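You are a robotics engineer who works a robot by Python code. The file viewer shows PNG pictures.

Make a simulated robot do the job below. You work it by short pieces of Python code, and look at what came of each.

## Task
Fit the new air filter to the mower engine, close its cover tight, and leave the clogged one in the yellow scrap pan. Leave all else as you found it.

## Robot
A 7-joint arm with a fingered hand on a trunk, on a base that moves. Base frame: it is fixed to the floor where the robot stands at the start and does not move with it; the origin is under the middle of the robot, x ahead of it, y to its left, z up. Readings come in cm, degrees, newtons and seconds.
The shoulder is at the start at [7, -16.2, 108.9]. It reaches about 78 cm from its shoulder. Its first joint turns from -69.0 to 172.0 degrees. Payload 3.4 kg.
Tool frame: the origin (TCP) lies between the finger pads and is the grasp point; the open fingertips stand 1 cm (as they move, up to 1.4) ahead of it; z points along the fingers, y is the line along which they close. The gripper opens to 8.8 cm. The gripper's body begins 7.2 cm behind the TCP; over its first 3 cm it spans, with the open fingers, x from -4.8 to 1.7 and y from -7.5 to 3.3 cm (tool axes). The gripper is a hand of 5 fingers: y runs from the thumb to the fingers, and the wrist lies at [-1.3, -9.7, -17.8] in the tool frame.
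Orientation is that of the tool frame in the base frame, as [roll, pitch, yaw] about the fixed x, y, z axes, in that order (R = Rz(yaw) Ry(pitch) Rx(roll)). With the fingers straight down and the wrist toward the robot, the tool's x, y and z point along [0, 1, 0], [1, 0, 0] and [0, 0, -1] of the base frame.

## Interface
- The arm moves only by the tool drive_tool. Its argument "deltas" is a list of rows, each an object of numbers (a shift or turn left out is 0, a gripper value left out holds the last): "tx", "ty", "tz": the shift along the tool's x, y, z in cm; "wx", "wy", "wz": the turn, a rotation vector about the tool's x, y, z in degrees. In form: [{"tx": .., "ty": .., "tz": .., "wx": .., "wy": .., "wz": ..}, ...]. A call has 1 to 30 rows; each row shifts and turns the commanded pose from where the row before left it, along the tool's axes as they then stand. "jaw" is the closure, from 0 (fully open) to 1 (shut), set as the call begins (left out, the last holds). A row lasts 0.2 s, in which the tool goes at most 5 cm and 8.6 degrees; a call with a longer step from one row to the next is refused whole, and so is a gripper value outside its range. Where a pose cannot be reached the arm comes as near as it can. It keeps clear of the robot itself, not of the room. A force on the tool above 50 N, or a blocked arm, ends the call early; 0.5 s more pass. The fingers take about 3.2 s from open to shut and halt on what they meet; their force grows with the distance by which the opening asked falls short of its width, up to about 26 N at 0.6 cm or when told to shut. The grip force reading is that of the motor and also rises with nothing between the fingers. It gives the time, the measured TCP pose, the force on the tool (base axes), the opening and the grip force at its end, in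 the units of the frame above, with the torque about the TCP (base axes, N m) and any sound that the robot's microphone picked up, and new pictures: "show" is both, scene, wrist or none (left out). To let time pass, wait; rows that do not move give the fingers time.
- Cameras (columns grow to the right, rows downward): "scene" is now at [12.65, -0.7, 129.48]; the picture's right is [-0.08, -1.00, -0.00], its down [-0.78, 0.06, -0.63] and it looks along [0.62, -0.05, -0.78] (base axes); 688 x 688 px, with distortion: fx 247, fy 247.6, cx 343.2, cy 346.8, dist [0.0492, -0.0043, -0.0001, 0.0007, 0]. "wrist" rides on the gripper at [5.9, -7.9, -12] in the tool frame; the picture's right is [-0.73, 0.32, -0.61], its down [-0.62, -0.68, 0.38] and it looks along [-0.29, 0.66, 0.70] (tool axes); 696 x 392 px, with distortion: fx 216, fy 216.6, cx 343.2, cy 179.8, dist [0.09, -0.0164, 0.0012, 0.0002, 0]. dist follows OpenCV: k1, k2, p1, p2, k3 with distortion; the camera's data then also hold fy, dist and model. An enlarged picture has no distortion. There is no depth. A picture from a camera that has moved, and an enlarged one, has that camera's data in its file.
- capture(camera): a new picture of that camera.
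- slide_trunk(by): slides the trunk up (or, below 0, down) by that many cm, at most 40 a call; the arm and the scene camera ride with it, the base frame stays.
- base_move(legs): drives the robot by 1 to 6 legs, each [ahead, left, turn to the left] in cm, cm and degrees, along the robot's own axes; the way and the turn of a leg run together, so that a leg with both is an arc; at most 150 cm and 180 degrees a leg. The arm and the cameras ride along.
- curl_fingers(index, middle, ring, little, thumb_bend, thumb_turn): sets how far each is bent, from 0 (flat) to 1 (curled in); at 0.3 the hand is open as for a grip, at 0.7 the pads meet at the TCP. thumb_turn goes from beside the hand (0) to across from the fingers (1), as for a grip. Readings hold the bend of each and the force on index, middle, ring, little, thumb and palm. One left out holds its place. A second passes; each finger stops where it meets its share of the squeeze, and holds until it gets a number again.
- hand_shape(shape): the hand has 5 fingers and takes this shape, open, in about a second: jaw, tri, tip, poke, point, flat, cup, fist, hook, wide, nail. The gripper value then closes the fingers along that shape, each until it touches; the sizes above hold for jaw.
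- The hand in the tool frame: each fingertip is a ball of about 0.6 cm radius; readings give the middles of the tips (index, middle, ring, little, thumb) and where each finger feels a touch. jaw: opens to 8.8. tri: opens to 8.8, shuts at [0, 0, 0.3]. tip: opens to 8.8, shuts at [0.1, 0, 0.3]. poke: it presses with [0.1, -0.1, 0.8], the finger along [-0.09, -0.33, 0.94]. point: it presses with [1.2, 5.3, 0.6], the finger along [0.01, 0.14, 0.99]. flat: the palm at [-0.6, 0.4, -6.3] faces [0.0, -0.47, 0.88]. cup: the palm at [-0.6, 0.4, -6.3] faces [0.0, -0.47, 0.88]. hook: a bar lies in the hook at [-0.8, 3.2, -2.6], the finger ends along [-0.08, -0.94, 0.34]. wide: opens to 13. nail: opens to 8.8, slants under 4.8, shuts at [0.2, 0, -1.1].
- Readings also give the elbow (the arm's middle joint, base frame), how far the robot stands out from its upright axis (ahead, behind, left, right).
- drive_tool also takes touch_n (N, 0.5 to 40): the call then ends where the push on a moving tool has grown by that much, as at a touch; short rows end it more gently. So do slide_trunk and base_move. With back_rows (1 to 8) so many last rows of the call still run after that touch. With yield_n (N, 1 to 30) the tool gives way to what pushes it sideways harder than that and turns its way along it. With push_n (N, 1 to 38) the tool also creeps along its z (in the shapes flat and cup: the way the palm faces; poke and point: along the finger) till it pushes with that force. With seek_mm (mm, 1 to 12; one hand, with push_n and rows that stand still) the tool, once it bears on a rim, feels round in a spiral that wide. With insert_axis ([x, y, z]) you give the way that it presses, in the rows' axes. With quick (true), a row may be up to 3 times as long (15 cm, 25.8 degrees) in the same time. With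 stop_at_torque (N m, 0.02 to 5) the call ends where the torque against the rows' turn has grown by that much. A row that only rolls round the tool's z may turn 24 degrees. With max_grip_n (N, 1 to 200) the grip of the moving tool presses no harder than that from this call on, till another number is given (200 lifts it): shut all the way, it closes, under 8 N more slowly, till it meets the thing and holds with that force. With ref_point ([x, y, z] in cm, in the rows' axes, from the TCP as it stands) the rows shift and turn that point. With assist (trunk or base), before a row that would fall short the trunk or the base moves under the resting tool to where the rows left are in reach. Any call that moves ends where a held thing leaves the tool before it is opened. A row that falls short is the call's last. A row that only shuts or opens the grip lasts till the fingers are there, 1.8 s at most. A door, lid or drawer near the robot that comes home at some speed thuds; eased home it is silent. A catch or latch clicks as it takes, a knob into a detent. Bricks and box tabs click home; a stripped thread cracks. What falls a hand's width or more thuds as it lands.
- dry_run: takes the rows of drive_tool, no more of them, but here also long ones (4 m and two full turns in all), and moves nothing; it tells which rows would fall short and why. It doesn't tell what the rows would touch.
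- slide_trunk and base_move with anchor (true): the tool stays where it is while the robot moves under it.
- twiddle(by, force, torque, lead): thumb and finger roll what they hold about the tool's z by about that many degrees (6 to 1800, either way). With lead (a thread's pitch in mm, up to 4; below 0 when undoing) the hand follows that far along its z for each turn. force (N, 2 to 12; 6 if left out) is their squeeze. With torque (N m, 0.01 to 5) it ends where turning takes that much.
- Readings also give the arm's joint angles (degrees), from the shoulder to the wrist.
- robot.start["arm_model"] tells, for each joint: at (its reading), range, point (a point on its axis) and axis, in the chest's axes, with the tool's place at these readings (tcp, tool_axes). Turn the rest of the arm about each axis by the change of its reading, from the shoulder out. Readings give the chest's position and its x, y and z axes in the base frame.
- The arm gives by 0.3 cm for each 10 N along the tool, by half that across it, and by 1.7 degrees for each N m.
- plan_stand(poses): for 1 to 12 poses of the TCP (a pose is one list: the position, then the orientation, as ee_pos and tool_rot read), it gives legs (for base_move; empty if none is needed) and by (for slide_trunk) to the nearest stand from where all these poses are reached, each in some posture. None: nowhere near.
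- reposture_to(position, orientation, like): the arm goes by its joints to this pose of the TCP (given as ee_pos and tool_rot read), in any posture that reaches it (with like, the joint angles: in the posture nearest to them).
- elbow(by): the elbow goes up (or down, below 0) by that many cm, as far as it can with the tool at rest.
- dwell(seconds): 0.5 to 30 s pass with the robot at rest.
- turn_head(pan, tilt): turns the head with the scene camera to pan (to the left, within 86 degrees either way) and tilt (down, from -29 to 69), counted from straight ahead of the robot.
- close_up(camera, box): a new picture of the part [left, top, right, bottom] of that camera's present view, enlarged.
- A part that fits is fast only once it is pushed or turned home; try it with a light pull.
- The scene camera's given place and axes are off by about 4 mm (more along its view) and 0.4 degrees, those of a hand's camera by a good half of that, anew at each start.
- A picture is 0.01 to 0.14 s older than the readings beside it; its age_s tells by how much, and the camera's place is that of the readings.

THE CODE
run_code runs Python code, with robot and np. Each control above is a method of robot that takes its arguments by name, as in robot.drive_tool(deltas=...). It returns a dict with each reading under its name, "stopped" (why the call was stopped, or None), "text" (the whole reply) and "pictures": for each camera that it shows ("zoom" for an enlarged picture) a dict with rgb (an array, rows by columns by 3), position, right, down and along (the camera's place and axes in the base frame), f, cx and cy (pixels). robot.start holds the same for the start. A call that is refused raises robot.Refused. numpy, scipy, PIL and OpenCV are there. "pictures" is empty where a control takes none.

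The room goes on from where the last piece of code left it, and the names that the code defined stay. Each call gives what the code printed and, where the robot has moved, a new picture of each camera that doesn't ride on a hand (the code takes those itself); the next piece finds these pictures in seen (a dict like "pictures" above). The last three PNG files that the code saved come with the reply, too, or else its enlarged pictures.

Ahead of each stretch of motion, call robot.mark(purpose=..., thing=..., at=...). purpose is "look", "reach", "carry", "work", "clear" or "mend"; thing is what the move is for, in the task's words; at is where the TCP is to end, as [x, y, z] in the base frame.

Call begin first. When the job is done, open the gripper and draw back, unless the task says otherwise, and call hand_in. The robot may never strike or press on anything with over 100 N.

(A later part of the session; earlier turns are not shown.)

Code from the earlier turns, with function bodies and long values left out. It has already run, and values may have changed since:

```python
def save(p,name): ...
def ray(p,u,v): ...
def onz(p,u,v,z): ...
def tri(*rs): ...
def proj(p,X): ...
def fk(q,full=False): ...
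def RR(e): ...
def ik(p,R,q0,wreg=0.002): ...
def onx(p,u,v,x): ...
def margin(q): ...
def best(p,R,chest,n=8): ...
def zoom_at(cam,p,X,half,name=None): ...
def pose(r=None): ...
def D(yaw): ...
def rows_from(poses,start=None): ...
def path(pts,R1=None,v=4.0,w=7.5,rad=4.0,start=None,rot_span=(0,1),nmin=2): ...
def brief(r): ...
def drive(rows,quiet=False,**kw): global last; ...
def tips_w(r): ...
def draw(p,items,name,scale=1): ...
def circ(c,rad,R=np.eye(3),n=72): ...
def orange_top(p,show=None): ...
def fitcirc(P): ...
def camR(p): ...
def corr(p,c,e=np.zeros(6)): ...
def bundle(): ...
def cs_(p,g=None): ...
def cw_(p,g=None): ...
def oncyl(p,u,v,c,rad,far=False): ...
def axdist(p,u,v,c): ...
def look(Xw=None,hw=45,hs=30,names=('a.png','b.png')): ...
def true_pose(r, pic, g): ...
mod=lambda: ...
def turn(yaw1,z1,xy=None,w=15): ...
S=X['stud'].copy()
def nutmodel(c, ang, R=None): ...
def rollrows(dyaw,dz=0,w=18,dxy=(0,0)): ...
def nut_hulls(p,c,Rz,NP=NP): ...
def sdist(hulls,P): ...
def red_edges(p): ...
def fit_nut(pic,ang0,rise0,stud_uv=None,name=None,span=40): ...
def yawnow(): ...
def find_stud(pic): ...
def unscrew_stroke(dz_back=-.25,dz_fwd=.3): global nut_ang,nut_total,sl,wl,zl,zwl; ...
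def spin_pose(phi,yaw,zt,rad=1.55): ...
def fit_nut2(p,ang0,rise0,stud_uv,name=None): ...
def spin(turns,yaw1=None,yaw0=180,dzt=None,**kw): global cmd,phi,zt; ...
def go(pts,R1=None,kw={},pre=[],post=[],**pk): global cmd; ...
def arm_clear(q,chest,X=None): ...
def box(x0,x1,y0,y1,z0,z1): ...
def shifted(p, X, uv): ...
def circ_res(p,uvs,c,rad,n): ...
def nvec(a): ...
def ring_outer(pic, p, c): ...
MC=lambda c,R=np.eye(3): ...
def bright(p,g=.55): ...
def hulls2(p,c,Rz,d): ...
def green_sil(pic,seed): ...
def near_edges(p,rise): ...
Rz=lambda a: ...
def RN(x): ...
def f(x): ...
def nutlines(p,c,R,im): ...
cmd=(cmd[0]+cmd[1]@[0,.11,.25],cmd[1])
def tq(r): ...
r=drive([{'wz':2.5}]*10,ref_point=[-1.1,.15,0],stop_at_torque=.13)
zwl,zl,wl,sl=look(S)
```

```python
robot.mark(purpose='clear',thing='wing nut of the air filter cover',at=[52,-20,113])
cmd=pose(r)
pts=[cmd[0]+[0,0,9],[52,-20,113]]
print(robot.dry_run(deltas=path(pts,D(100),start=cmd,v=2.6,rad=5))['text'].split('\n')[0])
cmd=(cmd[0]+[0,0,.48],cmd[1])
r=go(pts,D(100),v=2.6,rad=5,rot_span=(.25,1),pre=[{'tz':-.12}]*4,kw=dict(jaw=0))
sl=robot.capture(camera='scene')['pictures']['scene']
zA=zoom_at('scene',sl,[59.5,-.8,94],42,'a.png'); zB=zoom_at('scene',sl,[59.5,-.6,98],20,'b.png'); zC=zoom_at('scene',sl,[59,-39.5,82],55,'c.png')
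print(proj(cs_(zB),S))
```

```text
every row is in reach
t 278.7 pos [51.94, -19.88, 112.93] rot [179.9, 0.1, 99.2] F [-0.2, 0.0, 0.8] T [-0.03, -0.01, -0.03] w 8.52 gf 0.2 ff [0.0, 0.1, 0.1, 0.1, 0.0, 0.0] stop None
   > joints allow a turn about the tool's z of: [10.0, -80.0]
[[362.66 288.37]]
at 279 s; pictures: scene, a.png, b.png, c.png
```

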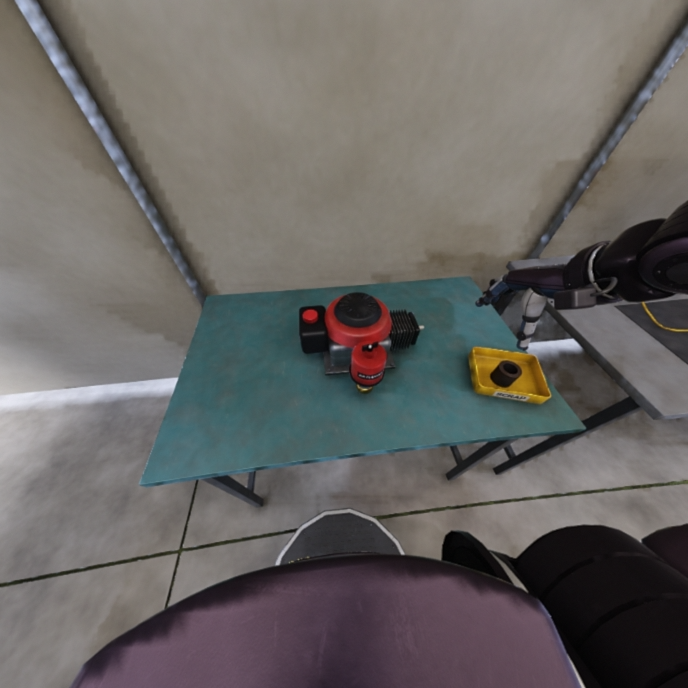

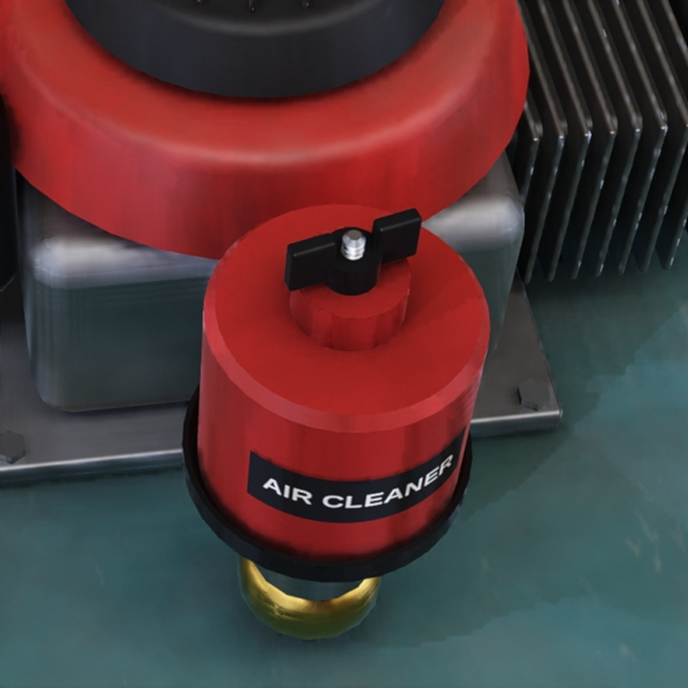

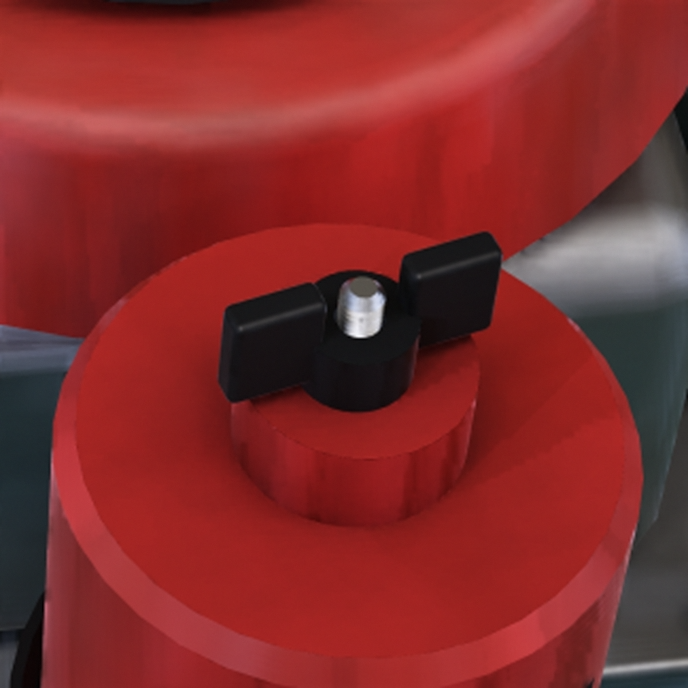

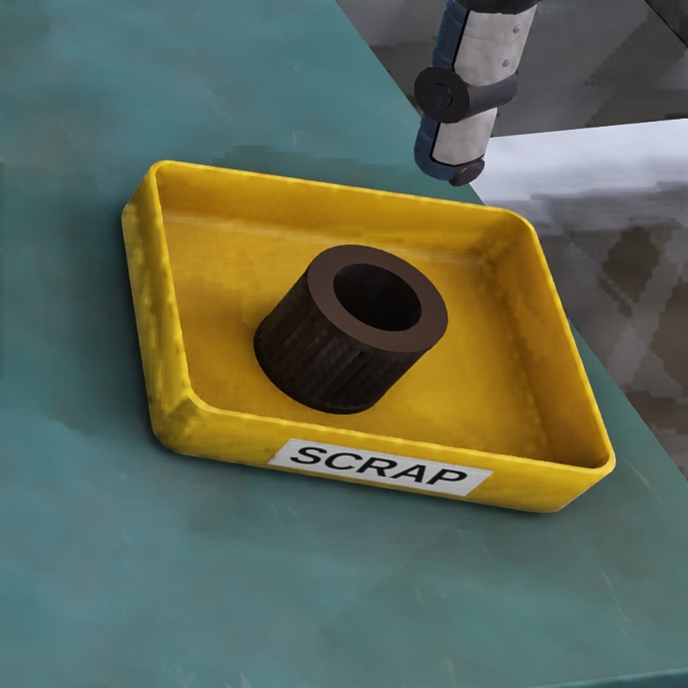

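Request:
hand_in()

```text
Handed in.
```

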